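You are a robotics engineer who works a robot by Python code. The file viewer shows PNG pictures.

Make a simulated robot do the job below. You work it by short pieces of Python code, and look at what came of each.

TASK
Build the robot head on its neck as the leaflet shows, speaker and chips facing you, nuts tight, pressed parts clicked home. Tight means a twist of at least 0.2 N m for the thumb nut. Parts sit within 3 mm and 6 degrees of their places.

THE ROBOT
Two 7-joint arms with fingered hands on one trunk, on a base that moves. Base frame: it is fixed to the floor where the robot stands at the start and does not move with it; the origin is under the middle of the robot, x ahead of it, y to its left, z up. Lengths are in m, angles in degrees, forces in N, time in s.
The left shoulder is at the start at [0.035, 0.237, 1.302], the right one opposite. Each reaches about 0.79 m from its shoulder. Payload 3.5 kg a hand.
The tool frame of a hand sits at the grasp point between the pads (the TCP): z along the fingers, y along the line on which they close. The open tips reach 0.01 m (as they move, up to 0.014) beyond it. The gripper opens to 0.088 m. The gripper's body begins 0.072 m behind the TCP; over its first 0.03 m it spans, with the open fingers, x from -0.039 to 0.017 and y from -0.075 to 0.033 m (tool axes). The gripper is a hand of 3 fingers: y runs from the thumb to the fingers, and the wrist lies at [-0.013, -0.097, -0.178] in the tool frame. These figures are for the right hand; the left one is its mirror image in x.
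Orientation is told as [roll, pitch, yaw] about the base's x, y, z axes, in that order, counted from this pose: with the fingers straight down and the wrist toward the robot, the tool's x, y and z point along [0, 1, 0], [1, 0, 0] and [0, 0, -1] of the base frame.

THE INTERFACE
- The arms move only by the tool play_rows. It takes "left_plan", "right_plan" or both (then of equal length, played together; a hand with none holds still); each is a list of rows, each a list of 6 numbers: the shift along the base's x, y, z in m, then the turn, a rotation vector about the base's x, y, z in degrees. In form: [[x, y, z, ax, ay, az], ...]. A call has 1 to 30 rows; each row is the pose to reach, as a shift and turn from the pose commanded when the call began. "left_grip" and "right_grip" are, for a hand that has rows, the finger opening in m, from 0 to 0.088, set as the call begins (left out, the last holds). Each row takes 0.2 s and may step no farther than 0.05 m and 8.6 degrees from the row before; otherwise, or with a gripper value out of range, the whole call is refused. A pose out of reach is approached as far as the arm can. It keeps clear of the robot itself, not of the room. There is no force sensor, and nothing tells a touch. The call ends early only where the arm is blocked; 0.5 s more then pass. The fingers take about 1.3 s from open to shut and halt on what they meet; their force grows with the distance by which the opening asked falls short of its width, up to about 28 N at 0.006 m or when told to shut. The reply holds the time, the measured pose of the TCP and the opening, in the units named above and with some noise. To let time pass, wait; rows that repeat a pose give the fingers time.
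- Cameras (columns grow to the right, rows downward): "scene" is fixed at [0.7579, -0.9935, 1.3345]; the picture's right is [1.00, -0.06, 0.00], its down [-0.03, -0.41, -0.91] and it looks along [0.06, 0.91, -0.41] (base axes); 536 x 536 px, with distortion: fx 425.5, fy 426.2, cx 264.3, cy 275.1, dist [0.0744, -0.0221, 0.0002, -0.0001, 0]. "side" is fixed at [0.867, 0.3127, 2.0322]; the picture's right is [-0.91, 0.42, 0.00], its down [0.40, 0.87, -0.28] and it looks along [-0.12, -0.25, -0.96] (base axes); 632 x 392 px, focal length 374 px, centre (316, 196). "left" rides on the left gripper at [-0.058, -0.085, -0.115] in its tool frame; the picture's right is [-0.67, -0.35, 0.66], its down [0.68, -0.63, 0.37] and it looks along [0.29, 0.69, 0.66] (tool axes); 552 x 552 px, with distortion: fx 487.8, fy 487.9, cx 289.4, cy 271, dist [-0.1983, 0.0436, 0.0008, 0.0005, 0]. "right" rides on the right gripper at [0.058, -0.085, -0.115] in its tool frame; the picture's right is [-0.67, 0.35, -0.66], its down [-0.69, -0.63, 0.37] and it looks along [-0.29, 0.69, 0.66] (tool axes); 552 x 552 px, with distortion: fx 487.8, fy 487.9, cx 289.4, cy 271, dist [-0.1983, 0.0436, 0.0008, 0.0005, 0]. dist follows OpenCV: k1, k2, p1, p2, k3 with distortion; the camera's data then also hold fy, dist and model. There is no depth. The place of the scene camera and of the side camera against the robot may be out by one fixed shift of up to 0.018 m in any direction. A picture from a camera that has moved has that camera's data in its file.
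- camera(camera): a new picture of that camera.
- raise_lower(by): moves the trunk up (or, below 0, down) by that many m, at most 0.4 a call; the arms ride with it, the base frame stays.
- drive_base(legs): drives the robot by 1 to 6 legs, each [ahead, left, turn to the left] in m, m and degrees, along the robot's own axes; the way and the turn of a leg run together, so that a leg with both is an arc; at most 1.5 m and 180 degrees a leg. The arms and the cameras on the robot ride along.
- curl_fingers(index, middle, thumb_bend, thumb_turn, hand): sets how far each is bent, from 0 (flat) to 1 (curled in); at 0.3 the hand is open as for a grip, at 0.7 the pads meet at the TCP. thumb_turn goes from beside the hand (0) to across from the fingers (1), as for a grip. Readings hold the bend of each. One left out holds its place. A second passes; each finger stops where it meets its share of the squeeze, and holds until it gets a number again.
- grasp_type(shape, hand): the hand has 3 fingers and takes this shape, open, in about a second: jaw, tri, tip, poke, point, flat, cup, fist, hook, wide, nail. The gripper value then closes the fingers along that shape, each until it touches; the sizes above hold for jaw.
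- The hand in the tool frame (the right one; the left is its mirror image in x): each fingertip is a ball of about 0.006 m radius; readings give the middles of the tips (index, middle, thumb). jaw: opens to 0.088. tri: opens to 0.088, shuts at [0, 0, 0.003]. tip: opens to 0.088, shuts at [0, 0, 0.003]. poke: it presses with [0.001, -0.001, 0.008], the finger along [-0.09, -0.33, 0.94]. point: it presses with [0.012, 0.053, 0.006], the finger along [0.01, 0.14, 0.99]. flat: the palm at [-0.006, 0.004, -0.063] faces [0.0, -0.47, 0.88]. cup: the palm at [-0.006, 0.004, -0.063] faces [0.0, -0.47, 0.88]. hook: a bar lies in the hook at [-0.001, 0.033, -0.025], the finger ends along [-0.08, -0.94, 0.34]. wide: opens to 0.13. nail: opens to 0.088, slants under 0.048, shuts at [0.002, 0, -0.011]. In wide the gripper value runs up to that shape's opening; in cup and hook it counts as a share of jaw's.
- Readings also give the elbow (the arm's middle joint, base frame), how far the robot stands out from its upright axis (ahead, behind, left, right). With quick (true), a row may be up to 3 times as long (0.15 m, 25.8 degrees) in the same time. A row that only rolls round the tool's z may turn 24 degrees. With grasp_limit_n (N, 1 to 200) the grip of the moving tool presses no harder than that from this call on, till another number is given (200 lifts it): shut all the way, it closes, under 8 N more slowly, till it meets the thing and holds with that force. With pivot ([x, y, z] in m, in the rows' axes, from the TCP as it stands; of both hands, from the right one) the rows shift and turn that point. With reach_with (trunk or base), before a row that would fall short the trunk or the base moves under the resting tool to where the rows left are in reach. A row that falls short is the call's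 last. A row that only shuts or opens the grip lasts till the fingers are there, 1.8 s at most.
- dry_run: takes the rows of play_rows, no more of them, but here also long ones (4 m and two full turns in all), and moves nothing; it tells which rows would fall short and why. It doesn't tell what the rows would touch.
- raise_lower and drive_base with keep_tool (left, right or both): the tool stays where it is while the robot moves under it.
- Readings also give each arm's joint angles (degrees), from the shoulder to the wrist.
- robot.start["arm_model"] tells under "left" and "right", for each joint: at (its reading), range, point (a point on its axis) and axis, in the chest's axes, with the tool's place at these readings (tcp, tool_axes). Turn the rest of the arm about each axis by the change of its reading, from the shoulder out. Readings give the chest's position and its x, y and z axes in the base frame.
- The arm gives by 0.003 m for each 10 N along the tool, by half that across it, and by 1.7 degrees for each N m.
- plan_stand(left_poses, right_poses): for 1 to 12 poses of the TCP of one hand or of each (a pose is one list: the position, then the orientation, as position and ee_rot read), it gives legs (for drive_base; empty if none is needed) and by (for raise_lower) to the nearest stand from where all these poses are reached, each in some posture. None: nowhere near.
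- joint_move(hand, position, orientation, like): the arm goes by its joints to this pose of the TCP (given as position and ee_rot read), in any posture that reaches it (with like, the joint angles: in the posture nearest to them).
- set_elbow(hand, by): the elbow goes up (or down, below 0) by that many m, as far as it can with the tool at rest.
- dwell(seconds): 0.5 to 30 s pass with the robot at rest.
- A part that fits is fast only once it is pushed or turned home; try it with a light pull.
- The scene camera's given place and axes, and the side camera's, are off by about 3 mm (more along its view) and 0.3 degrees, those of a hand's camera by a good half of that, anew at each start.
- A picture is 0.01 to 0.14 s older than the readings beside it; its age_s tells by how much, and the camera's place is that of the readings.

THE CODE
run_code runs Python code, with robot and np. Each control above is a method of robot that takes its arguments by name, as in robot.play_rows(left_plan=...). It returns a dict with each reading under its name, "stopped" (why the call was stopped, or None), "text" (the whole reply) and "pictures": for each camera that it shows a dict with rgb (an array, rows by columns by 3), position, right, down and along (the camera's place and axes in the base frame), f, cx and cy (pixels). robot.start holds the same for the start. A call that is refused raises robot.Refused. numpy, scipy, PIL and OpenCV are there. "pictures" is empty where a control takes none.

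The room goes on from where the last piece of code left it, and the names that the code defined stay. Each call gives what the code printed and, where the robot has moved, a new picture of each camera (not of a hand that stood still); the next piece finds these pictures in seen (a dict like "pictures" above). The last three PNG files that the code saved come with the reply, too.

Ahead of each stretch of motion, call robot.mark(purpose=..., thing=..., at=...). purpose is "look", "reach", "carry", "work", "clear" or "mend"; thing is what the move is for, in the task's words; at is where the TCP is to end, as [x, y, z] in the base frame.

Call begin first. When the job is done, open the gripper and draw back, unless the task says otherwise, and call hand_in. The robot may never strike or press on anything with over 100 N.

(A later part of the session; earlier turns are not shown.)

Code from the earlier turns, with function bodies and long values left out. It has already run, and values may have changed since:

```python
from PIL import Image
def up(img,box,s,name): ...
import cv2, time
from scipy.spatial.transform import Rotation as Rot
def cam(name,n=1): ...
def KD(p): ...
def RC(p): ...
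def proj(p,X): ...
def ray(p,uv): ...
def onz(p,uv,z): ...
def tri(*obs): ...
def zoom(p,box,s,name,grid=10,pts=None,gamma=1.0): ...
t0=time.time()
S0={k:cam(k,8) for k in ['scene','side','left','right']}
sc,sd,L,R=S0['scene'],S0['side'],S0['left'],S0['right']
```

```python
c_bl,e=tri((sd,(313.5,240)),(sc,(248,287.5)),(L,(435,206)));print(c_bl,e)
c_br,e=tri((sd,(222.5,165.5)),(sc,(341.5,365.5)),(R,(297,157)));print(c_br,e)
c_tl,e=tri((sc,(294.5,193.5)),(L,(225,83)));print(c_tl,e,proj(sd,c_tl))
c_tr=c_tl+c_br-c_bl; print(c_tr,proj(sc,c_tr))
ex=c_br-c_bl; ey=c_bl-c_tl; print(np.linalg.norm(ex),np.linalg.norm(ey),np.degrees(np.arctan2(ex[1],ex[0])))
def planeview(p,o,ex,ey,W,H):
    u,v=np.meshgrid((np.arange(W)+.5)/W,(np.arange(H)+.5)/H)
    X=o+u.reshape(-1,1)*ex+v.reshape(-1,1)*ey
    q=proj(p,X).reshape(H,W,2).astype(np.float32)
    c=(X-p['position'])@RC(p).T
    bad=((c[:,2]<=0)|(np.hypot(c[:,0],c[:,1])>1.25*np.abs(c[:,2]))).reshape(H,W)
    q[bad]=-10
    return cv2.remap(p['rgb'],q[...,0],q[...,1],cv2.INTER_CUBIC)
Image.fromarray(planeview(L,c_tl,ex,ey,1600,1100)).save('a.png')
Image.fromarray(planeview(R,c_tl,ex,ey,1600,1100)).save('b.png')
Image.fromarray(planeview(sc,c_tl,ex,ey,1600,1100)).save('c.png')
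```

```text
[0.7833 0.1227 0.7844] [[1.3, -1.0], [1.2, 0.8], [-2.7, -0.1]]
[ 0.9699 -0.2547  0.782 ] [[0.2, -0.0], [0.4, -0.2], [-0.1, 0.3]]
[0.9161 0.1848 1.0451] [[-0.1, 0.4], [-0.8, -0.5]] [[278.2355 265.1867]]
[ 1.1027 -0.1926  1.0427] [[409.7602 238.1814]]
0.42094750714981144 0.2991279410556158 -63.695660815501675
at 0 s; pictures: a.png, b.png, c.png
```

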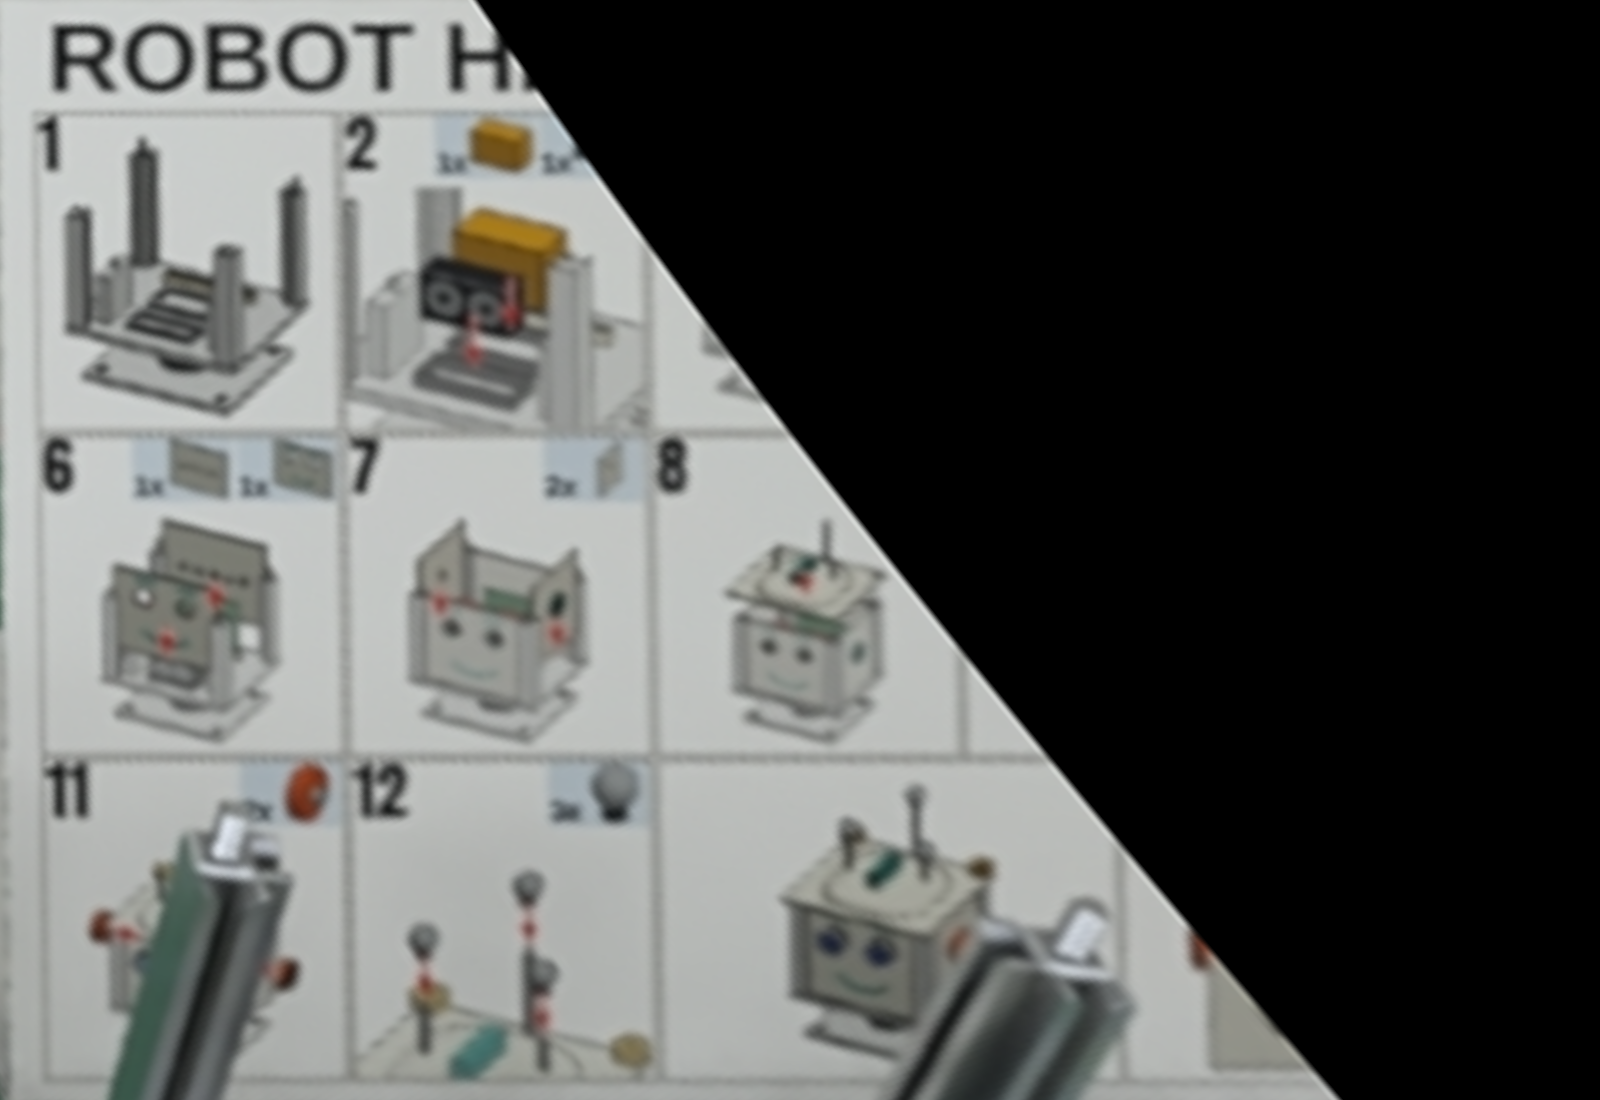

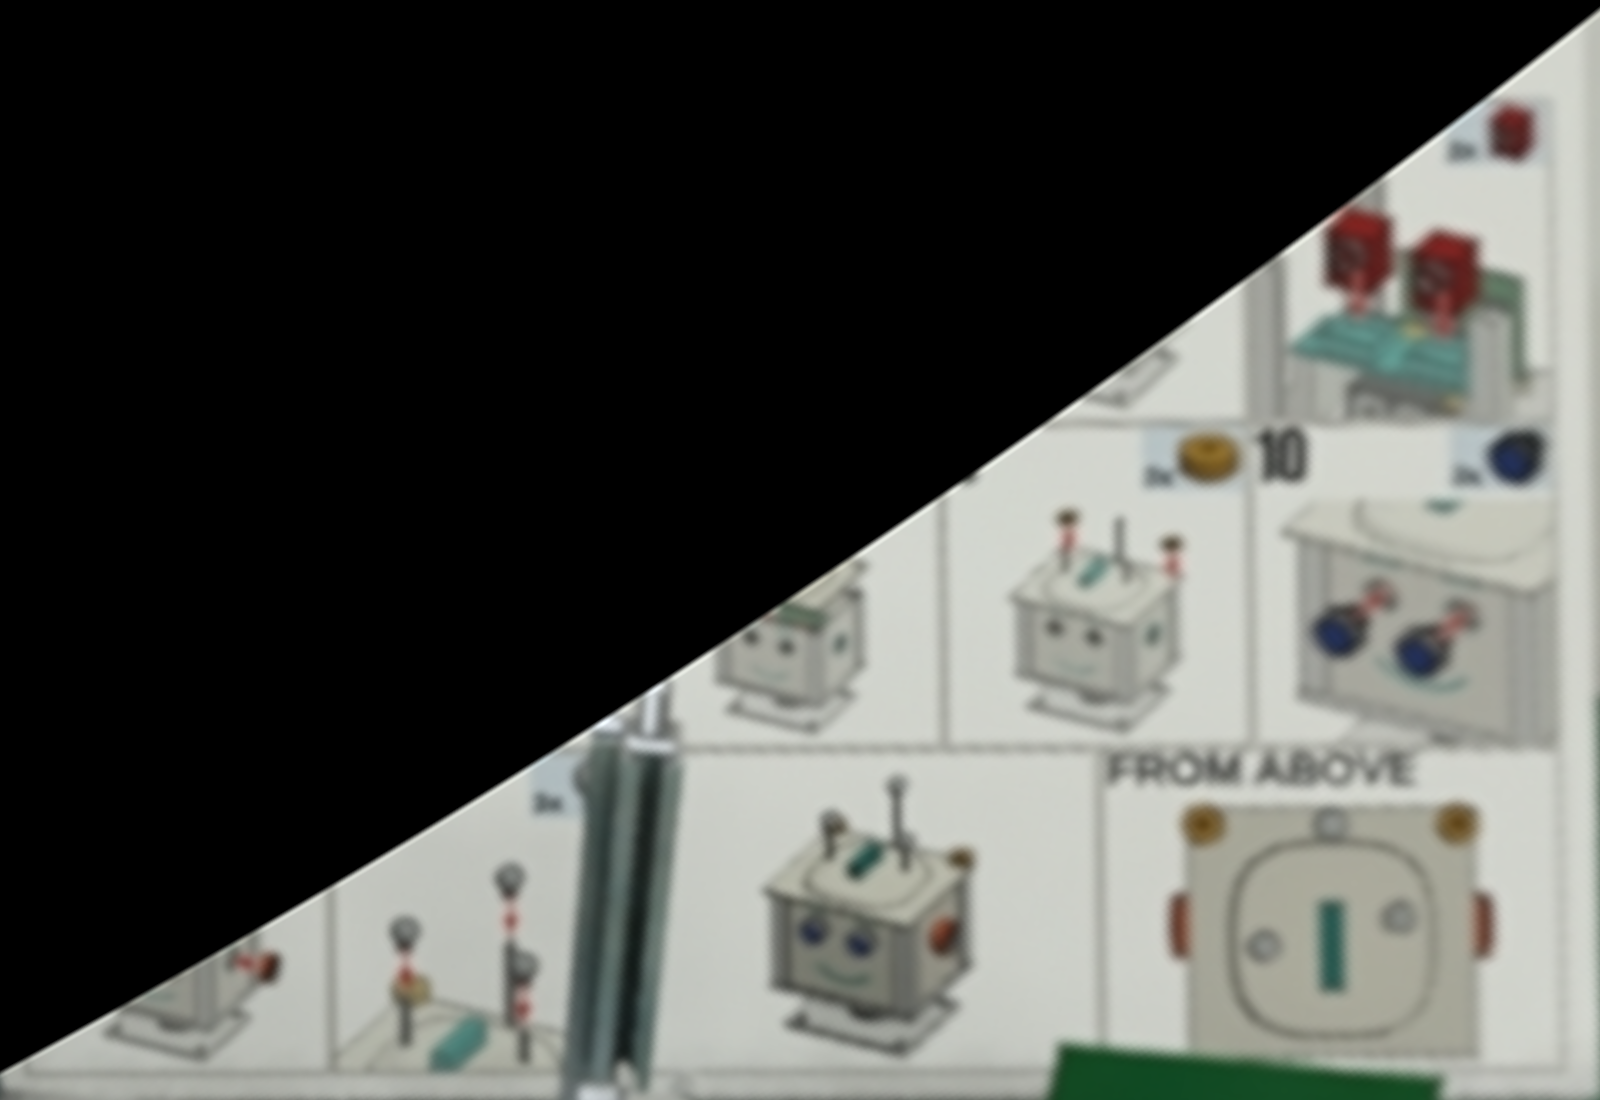

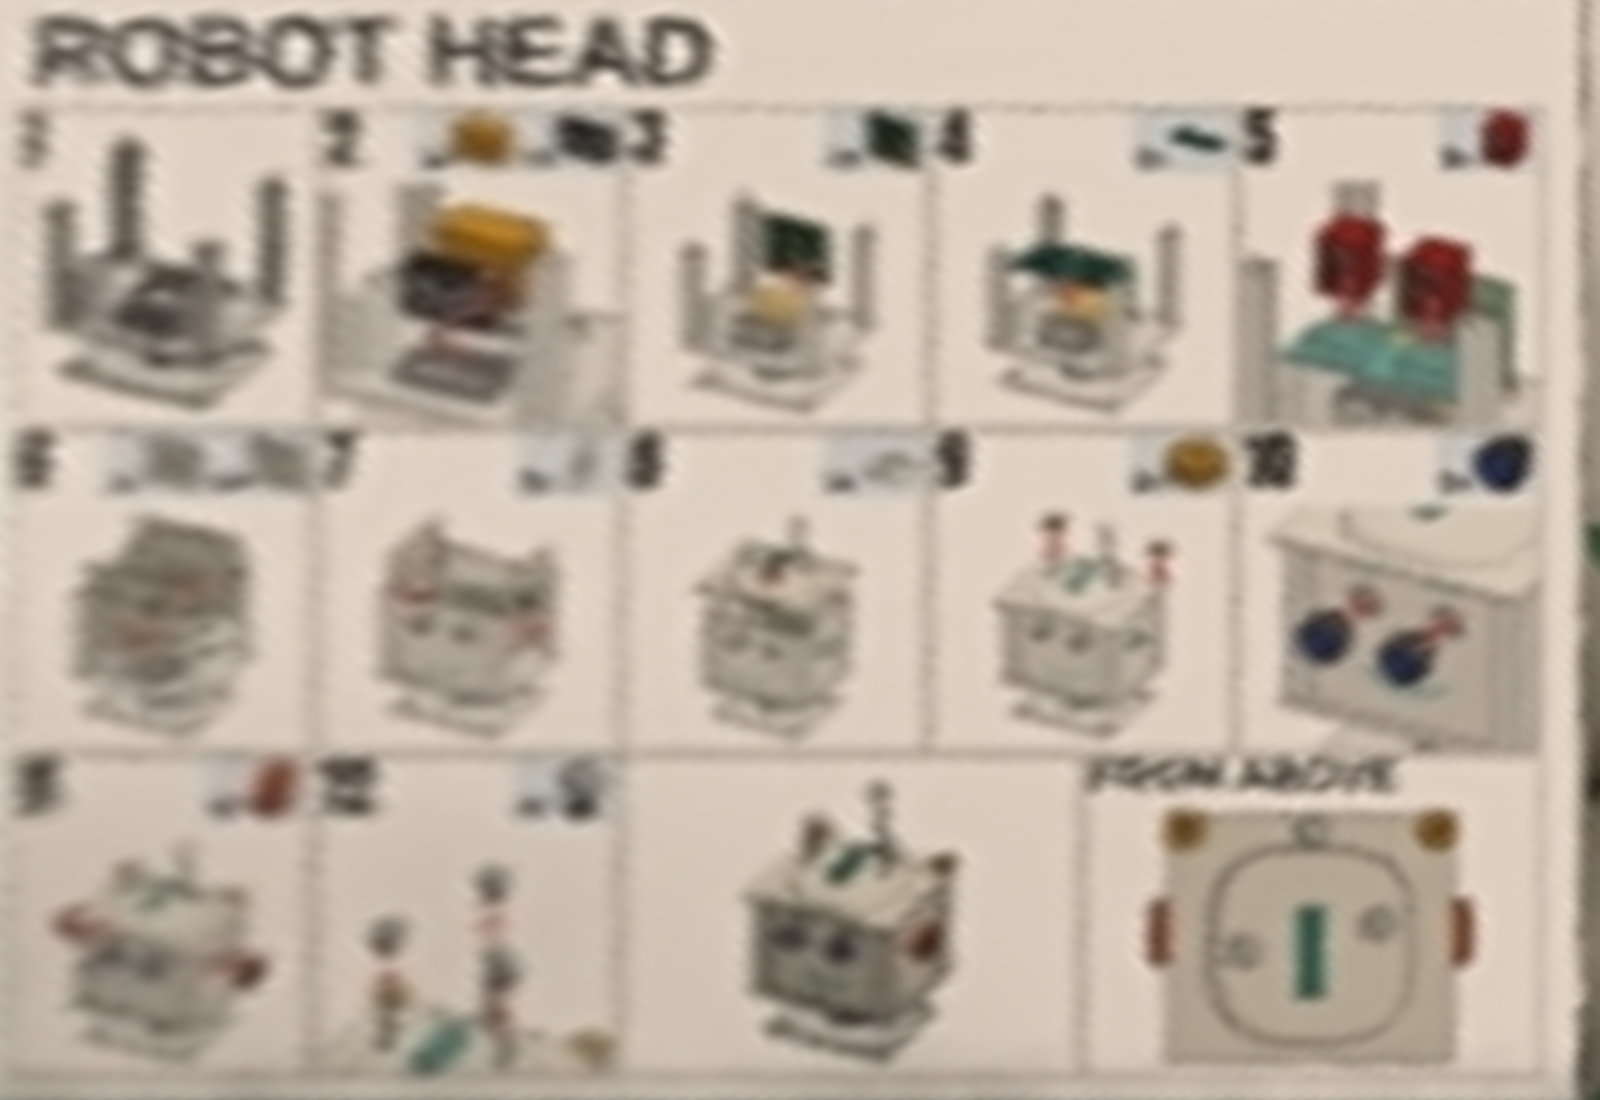

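```python
def topview(p,z,x0,x1,y0,y1,res,name,yaw=0,o=(0,0),grid=0.05,pts=None):
    c,s=np.cos(np.radians(yaw)),np.sin(np.radians(yaw)); ax=np.array([c,s,0]); ay=np.array([-s,c,0])
    W=int((y1-y0)/res);H=int((x1-x0)/res)
    O=np.array([o[0],o[1],z])+ax*x1+ay*y1
    im=np.ascontiguousarray(planeview(p,O,-ay*(y1-y0),-ax*(x1-x0),W,H))
    if grid:
        for x in np.arange(np.ceil(x0/grid)*grid,x1,grid):
            Y=int((x1-x)/res); cv2.line(im,(0,Y),(10,Y),(255,255,0),1); cv2.putText(im,'%.3f'%x if grid<0.01 else '%.2f'%x,(12,Y+4),0,0.4,(255,0,0),1,cv2.LINE_AA)
        for y in np.arange(np.ceil(y0/grid)*grid,y1,grid):
            X=int((y1-y)/res); cv2.line(im,(X,0),(X,10),(255,255,0),1); cv2.putText(im,'%.3f'%y if grid<0.01 else '%.2f'%y,(X-15,22),0,0.4,(255,0,0),1,cv2.LINE_AA)
    if name: Image.fromarray(im).save(name)
    return im
topview(sd,0.777,0.2,1.35,-0.8,1.0,0.0012,'a.png',grid=0.1)
print(onz(sd,[(265,56),(495,292),(125,158)],0.777))
print(onz(sc,[(118,243),(162,535),(535,432)],0.777))
```

```text
[[ 0.6568 -0.6142  0.777 ]
 [ 0.3242  0.5257  0.777 ]
 [ 1.2787 -0.4316  0.777 ]]
[[ 0.3048  0.5525  0.777 ]
 [ 0.6457 -0.5979  0.777 ]
 [ 1.258  -0.4484  0.777 ]]
at 0 s; pictures: a.png
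```

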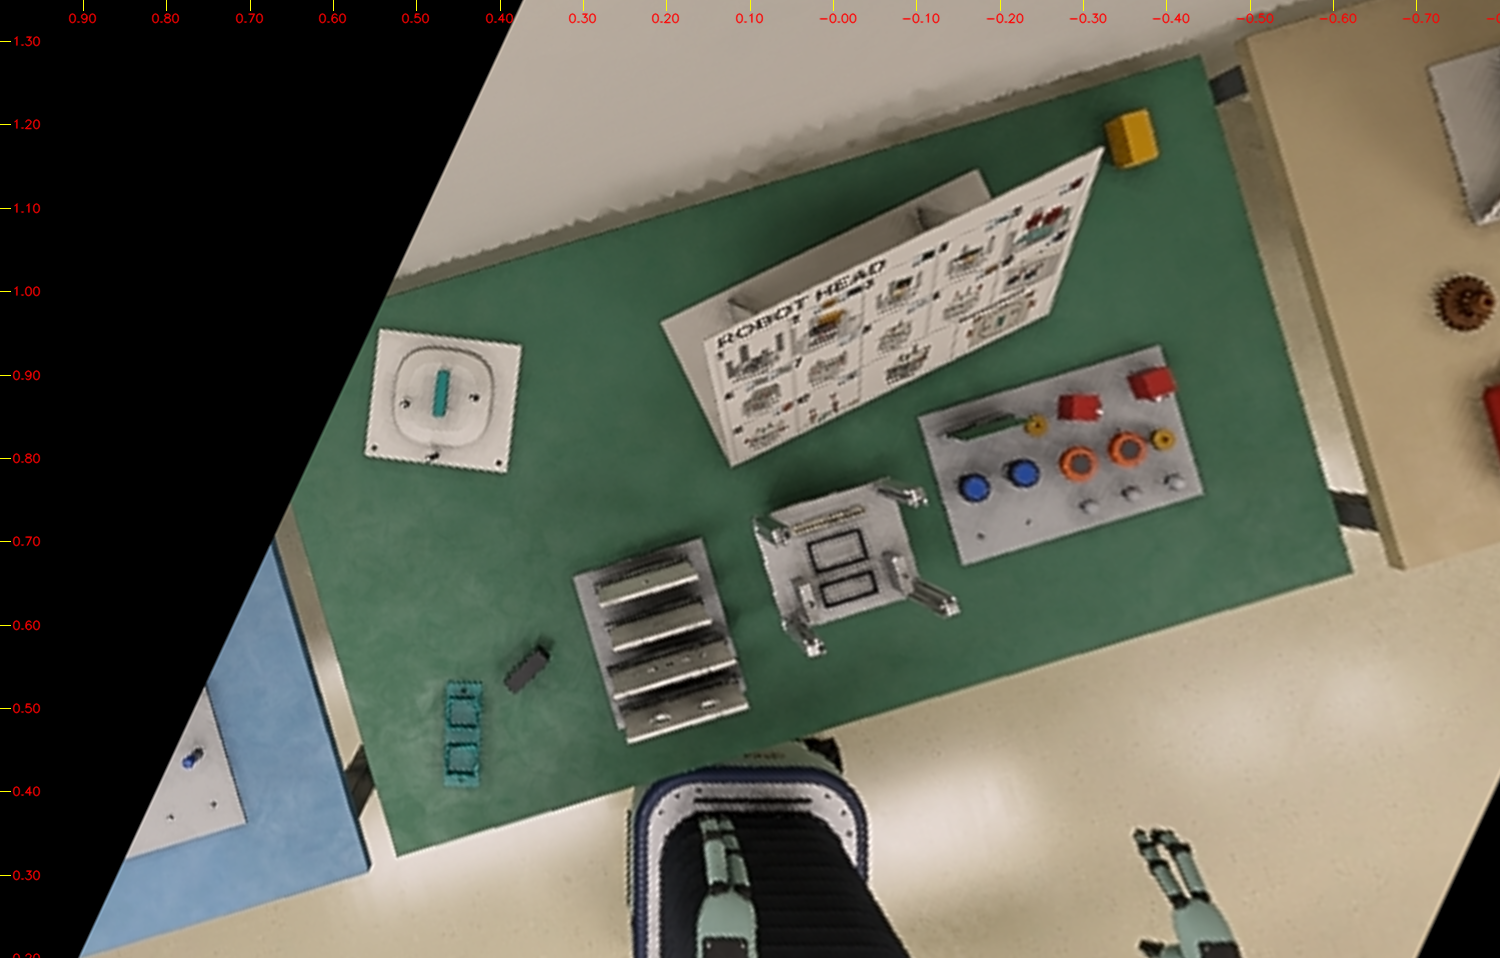

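```python
zoom(S0['side'],(340,0,632,280),4,'a.png',grid=20)
zoom(S0['scene'],(0,30,300,536),2.4,'b.png',grid=20)
bat,e=tri((sd,(156,163)),(sc,(457,376)),(R,(377,137)));print(bat,e)
for poses in [[[1.16,-0.35,0.81,0,0,16]],[[1.16,-0.35,0.81,0,-30,16]],[[1.16,-0.35,0.81,0,0,100]],[[0.68,0,0.85,0,0,16]]]:
    try:
        r=robot.plan_stand(right_poses=poses); print(r['text'])
    except Exception as ex_: print(ex_)
r=robot.dry_run(right_plan=[[0.74,-0.14,-0.28,0,0,16]]);print(r['text'])
```

```text
[ 1.1705 -0.345   0.8154] [[1.0, -0.2], [1.6, 0.6], [0.0, -1.1]]
legs: [[0.375, -0.3, 0.0], [0.0, 0.0, 30.0]]
by: -0.3
legs: [[0.375, -0.225, 0.0], [0.0, 0.0, 15.0]]
by: -0.3
legs: [[0.375, -0.45, 0.0], [0.0, 0.0, 60.0]]
by: -0.3
legs: [[0.15, 0.0, 0.0]]
by: -0.1
right hand would fall short: row 1 (row 1: the arm is stretched; short by 0.493 m and 9.0 degrees; no clear posture reaches the last pose from here; it does with the base 0.45 m ahead and 0.0 to the left and the trunk moved by -0.3; with reach_with the robot looks for a place from which the rows are in reach)
right fingertips at the last pose, as now bent (base frame): [[1.201, -0.334, 0.81], [1.205, -0.347, 0.809], [1.107, -0.366, 0.811]]
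at 0 s; pictures: scene, side, a.png, b.png
```

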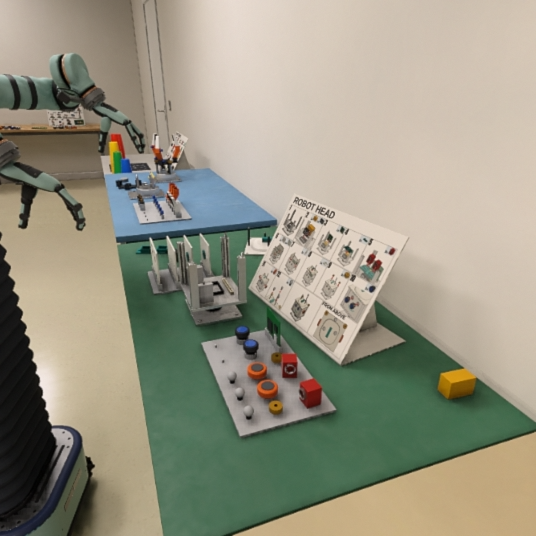

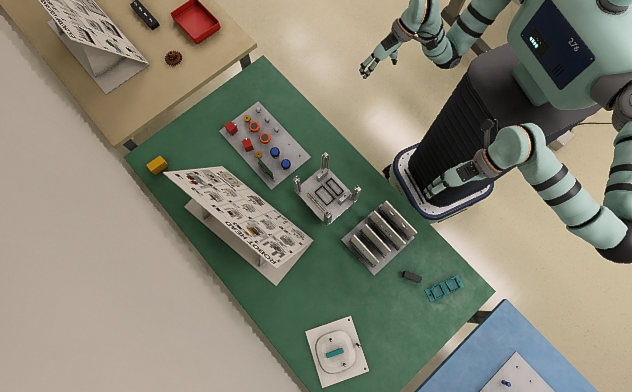

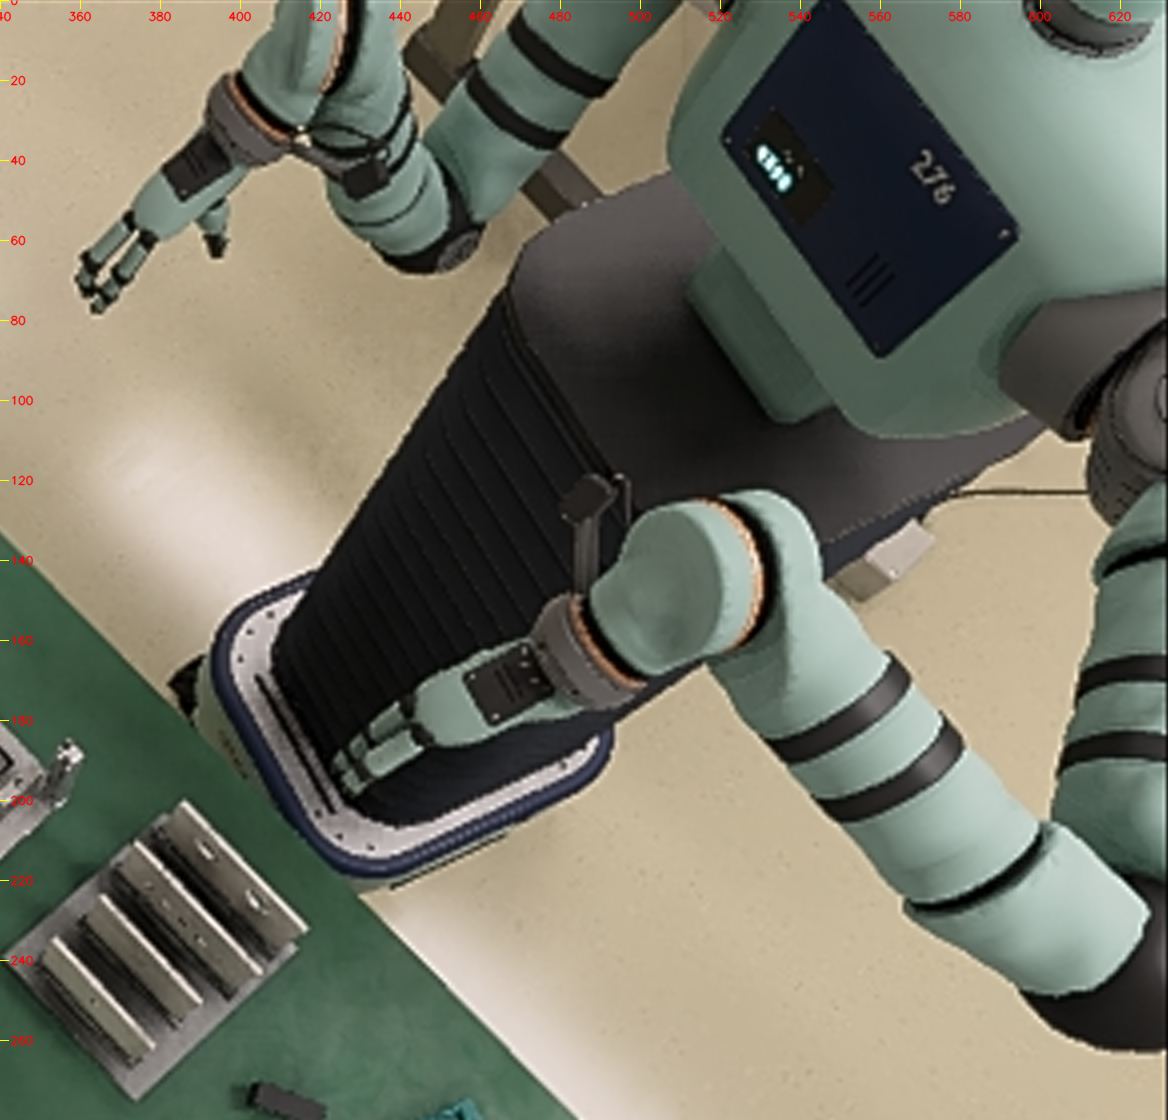

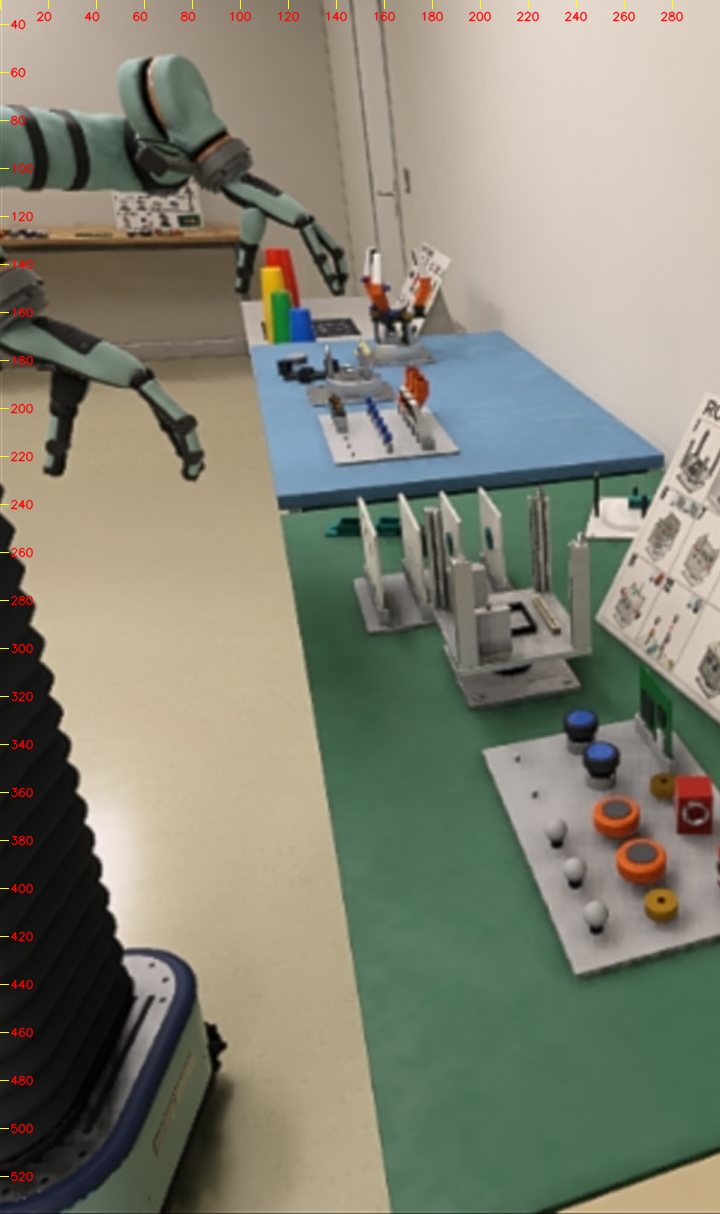

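```python
def ony(p,uv,y):
    d=ray(p,uv); t=(y-p['position'][1])/d[:,1]
    return p['position']+d*t[:,None]
for y in (0.1,0.15): print(ony(sc,[(0,237),(20,300),(40,370),(53,427),(80,440),(93,465)],y))
print(tri((sd,(416,212)),(sc,(79,436))))
print(tri((sd,(429,203)),(sc,(53,434))))
for z in (0.9,1.0): print(onz(sd,[(468,72),(500,120),(530,150),(480,52)],z))
AM=robot.start['arm_model']
R0=np.array([[0,1,0],[1,0,0],[0,0,-1.]]).T   # columns: tool x,y,z
def rpy2R(r): return Rot.from_euler('xyz',r,degrees=True).as_matrix()@R0
def R2rpy(Rm): return Rot.from_matrix(Rm@R0.T).as_euler('xyz',degrees=True)
def fk(hand,q,full=False):
    m=AM[hand]; Rm=np.eye(3); t=np.zeros(3); pts=[];axs=[]
    for i in range(7):
        a=np.array(m['axis'][i]);a/=np.linalg.norm(a);p=np.array(m['point'][i])
        pts.append(Rm@p+t); axs.append(Rm@a)
        Ri=Rot.from_rotvec(a*np.radians(q[i]-m['at'][i])).as_matrix()
        t=t+Rm@(p-Ri@p); Rm=Rm@Ri
    P=Rm@np.array(m['tcp'])+t; T=Rm@np.array(m['tool_axes']).T
    return (P,T,np.array(pts),np.array(axs)) if full else (P,T)
st=robot.start
C=np.array(st['chest axes']).T; cp=np.array(st['chest position'])
for h in('left','right'):
    P_,T_=fk(h,st[h+'_joint angles']); print(C@P_+cp,R2rpy(C@T_),st[h+'_position'])
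def ik(hand,P,T,q0,C,cp,it=60,margin=3):
    P=C.T@(np.array(P)-cp);T=C.T@T; q=np.array(q0,float); rg=np.array(AM[hand]['range'])
    for k in range(it):
        p,t,pts,axs=fk(hand,q,True)
        e=np.r_[P-p,0.2*Rot.from_matrix(T@t.T).as_rotvec()]
        if np.linalg.norm(e)<2e-4: break
        J=np.r_[np.cross(axs,p-pts).T,0.2*axs.T]
        free=np.ones(7)
        for rep in range(2):
            Jf=J*free
            dq=Jf.T@np.linalg.solve(Jf@Jf.T+1e-4*np.eye(6),e)
            qn=q+np.degrees(dq)
            hit=((qn<rg[:,0]+margin)&(q<=rg[:,0]+margin+1e-6))|((qn>rg[:,1]-margin)&(q>=rg[:,1]-margin-1e-6))
            if not hit.any():break
            free[hit]=0
        dq=np.degrees(dq); dq*=min(1,15/np.abs(dq).max()) if np.abs(dq).max()>0 else 1
        q=np.clip(q+dq,rg[:,0]+margin,rg[:,1]-margin)
    return q,np.linalg.norm(e)
zoom(S0['side'],(140,148,175,180),25,'a.png',grid=5)
zoom(S0['scene'],(430,360,485,410),16,'b.png',grid=5)
zoom(S0['right'],(345,112,395,165),16,'c.png',grid=5)
```

```text
[[0.1502 0.1    0.9617]
 [0.1568 0.1    0.7801]
 [0.1613 0.1    0.5467]
 [0.1576 0.1    0.3286]
 [0.2296 0.1    0.2683]
 [0.2537 0.1    0.1572]]
[[0.1224 0.15   0.9446]
 [0.1293 0.15   0.7548]
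 [0.134  0.15   0.5107]
 [0.1302 0.15   0.2826]
 [0.2054 0.15   0.2195]
 [0.2306 0.15   0.1033]]
(array([0.2296, 0.1275, 0.2557]), [[2.4, -1.6], [4.5, 0.4]])
(array([0.1581, 0.1167, 0.2809]), [[2.6, -1.8], [5.0, 0.5]])
[[ 0.0618 -0.1664  0.9   ]
 [ 0.0611  0.0373  0.9   ]
 [ 0.0311  0.1704  0.9   ]
 [-0.0192 -0.2185  0.9   ]]
[[ 0.1329 -0.124   1.    ]
 [ 0.1323  0.0616  1.    ]
 [ 0.105   0.183   1.    ]
 [ 0.0591 -0.1715  1.    ]]
[0.4545 0.1846 1.1653] [-0.0715 -0.0135  0.0917] [0.457, 0.1859, 1.1634]
[ 0.4142 -0.2137  1.0923] [-0.0091 -0.0912 -0.0241] [0.4149, -0.2115, 1.0902]
at 0 s; pictures: a.png, b.png, c.png
```

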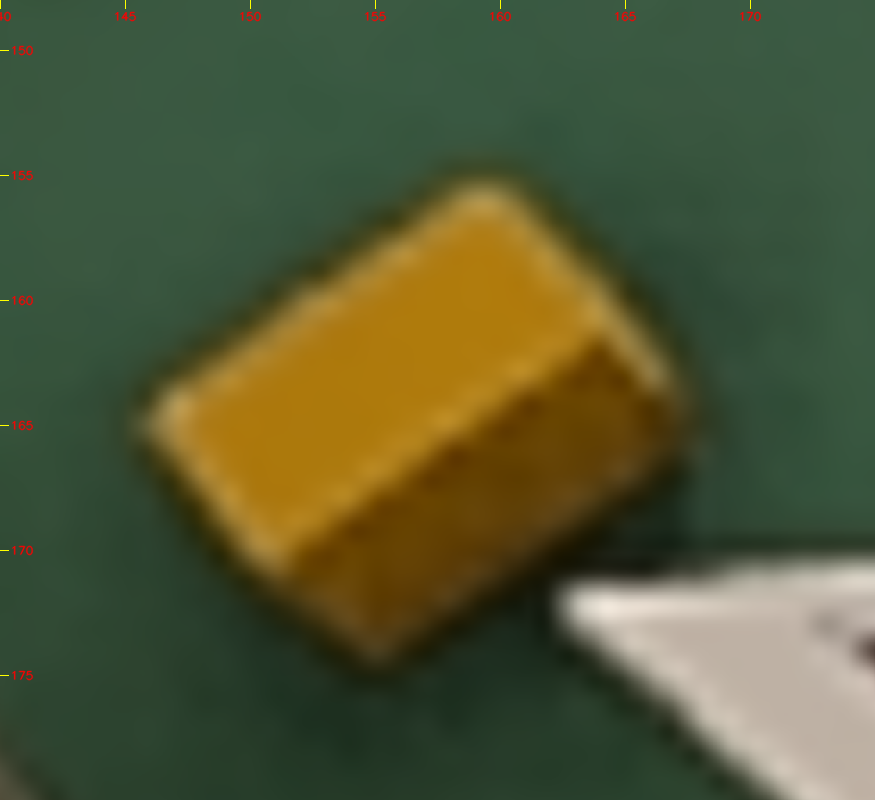

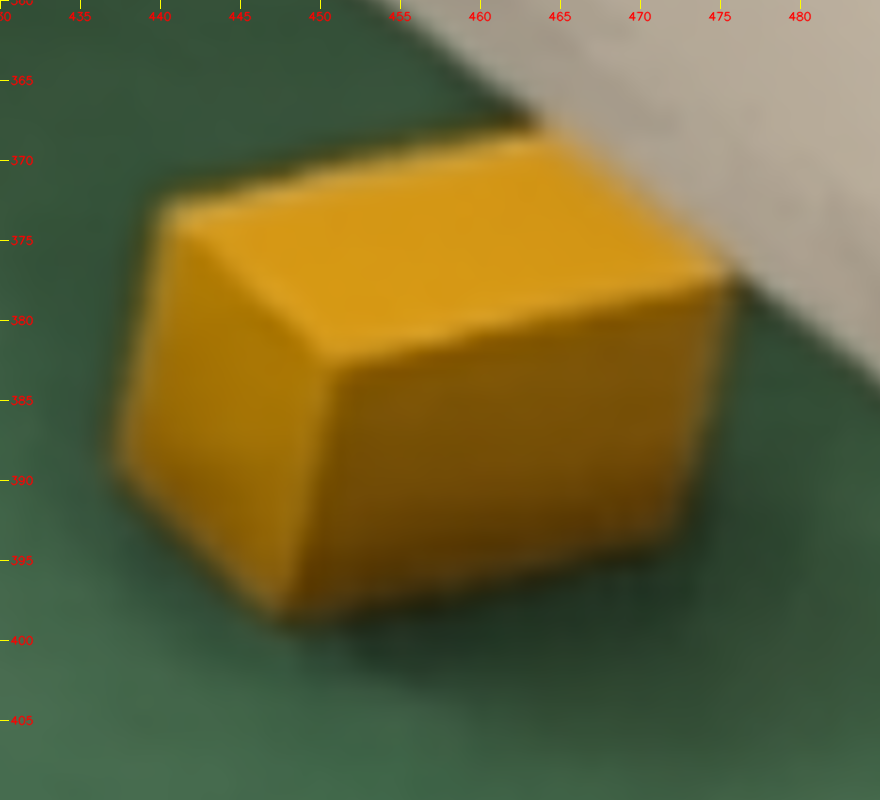

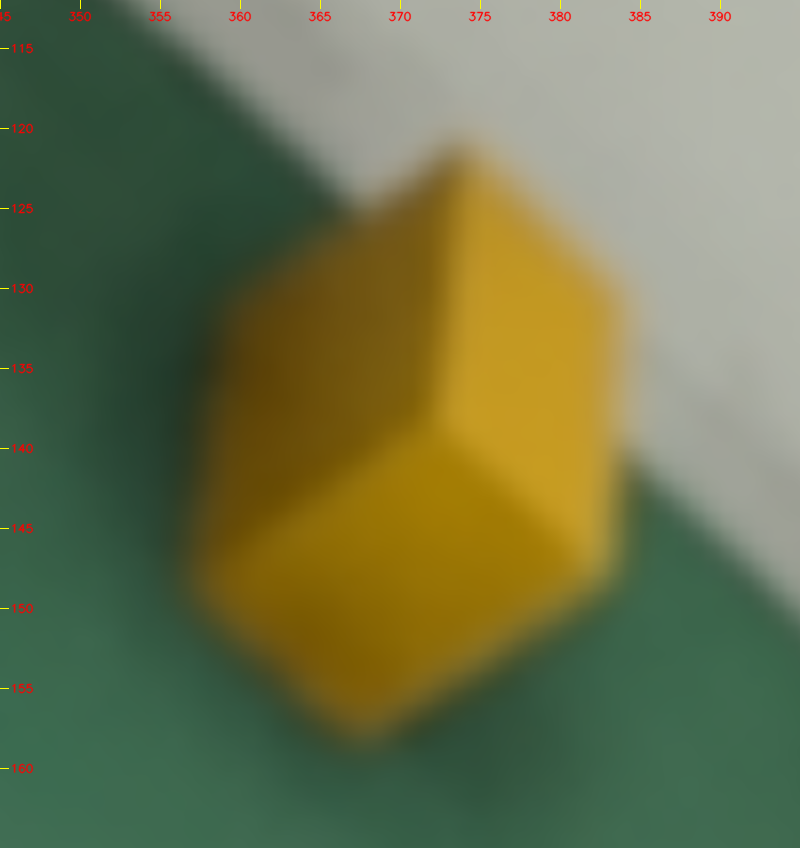

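```python
zoom(S0['side'],(285,145,370,230),13,'a.png',grid=5)
zoom(S0['scene'],(140,225,255,330),11,'b.png',grid=5)
zoom(S0['left'],(390,0,552,255),5,'c.png',grid=10)
a=np.array([robot.camera(camera='right')['pictures']['right']['position'] for i in range(6)]);print(a)
```

```text
[[ 0.3327 -0.1542  1.2065]
 [ 0.3327 -0.1542  1.2065]
 [ 0.3327 -0.1542  1.2065]
 [ 0.3327 -0.1542  1.2065]
 [ 0.3327 -0.1542  1.2065]
 [ 0.3327 -0.1542  1.2065]]
at 0 s; pictures: a.png, b.png, c.png
```

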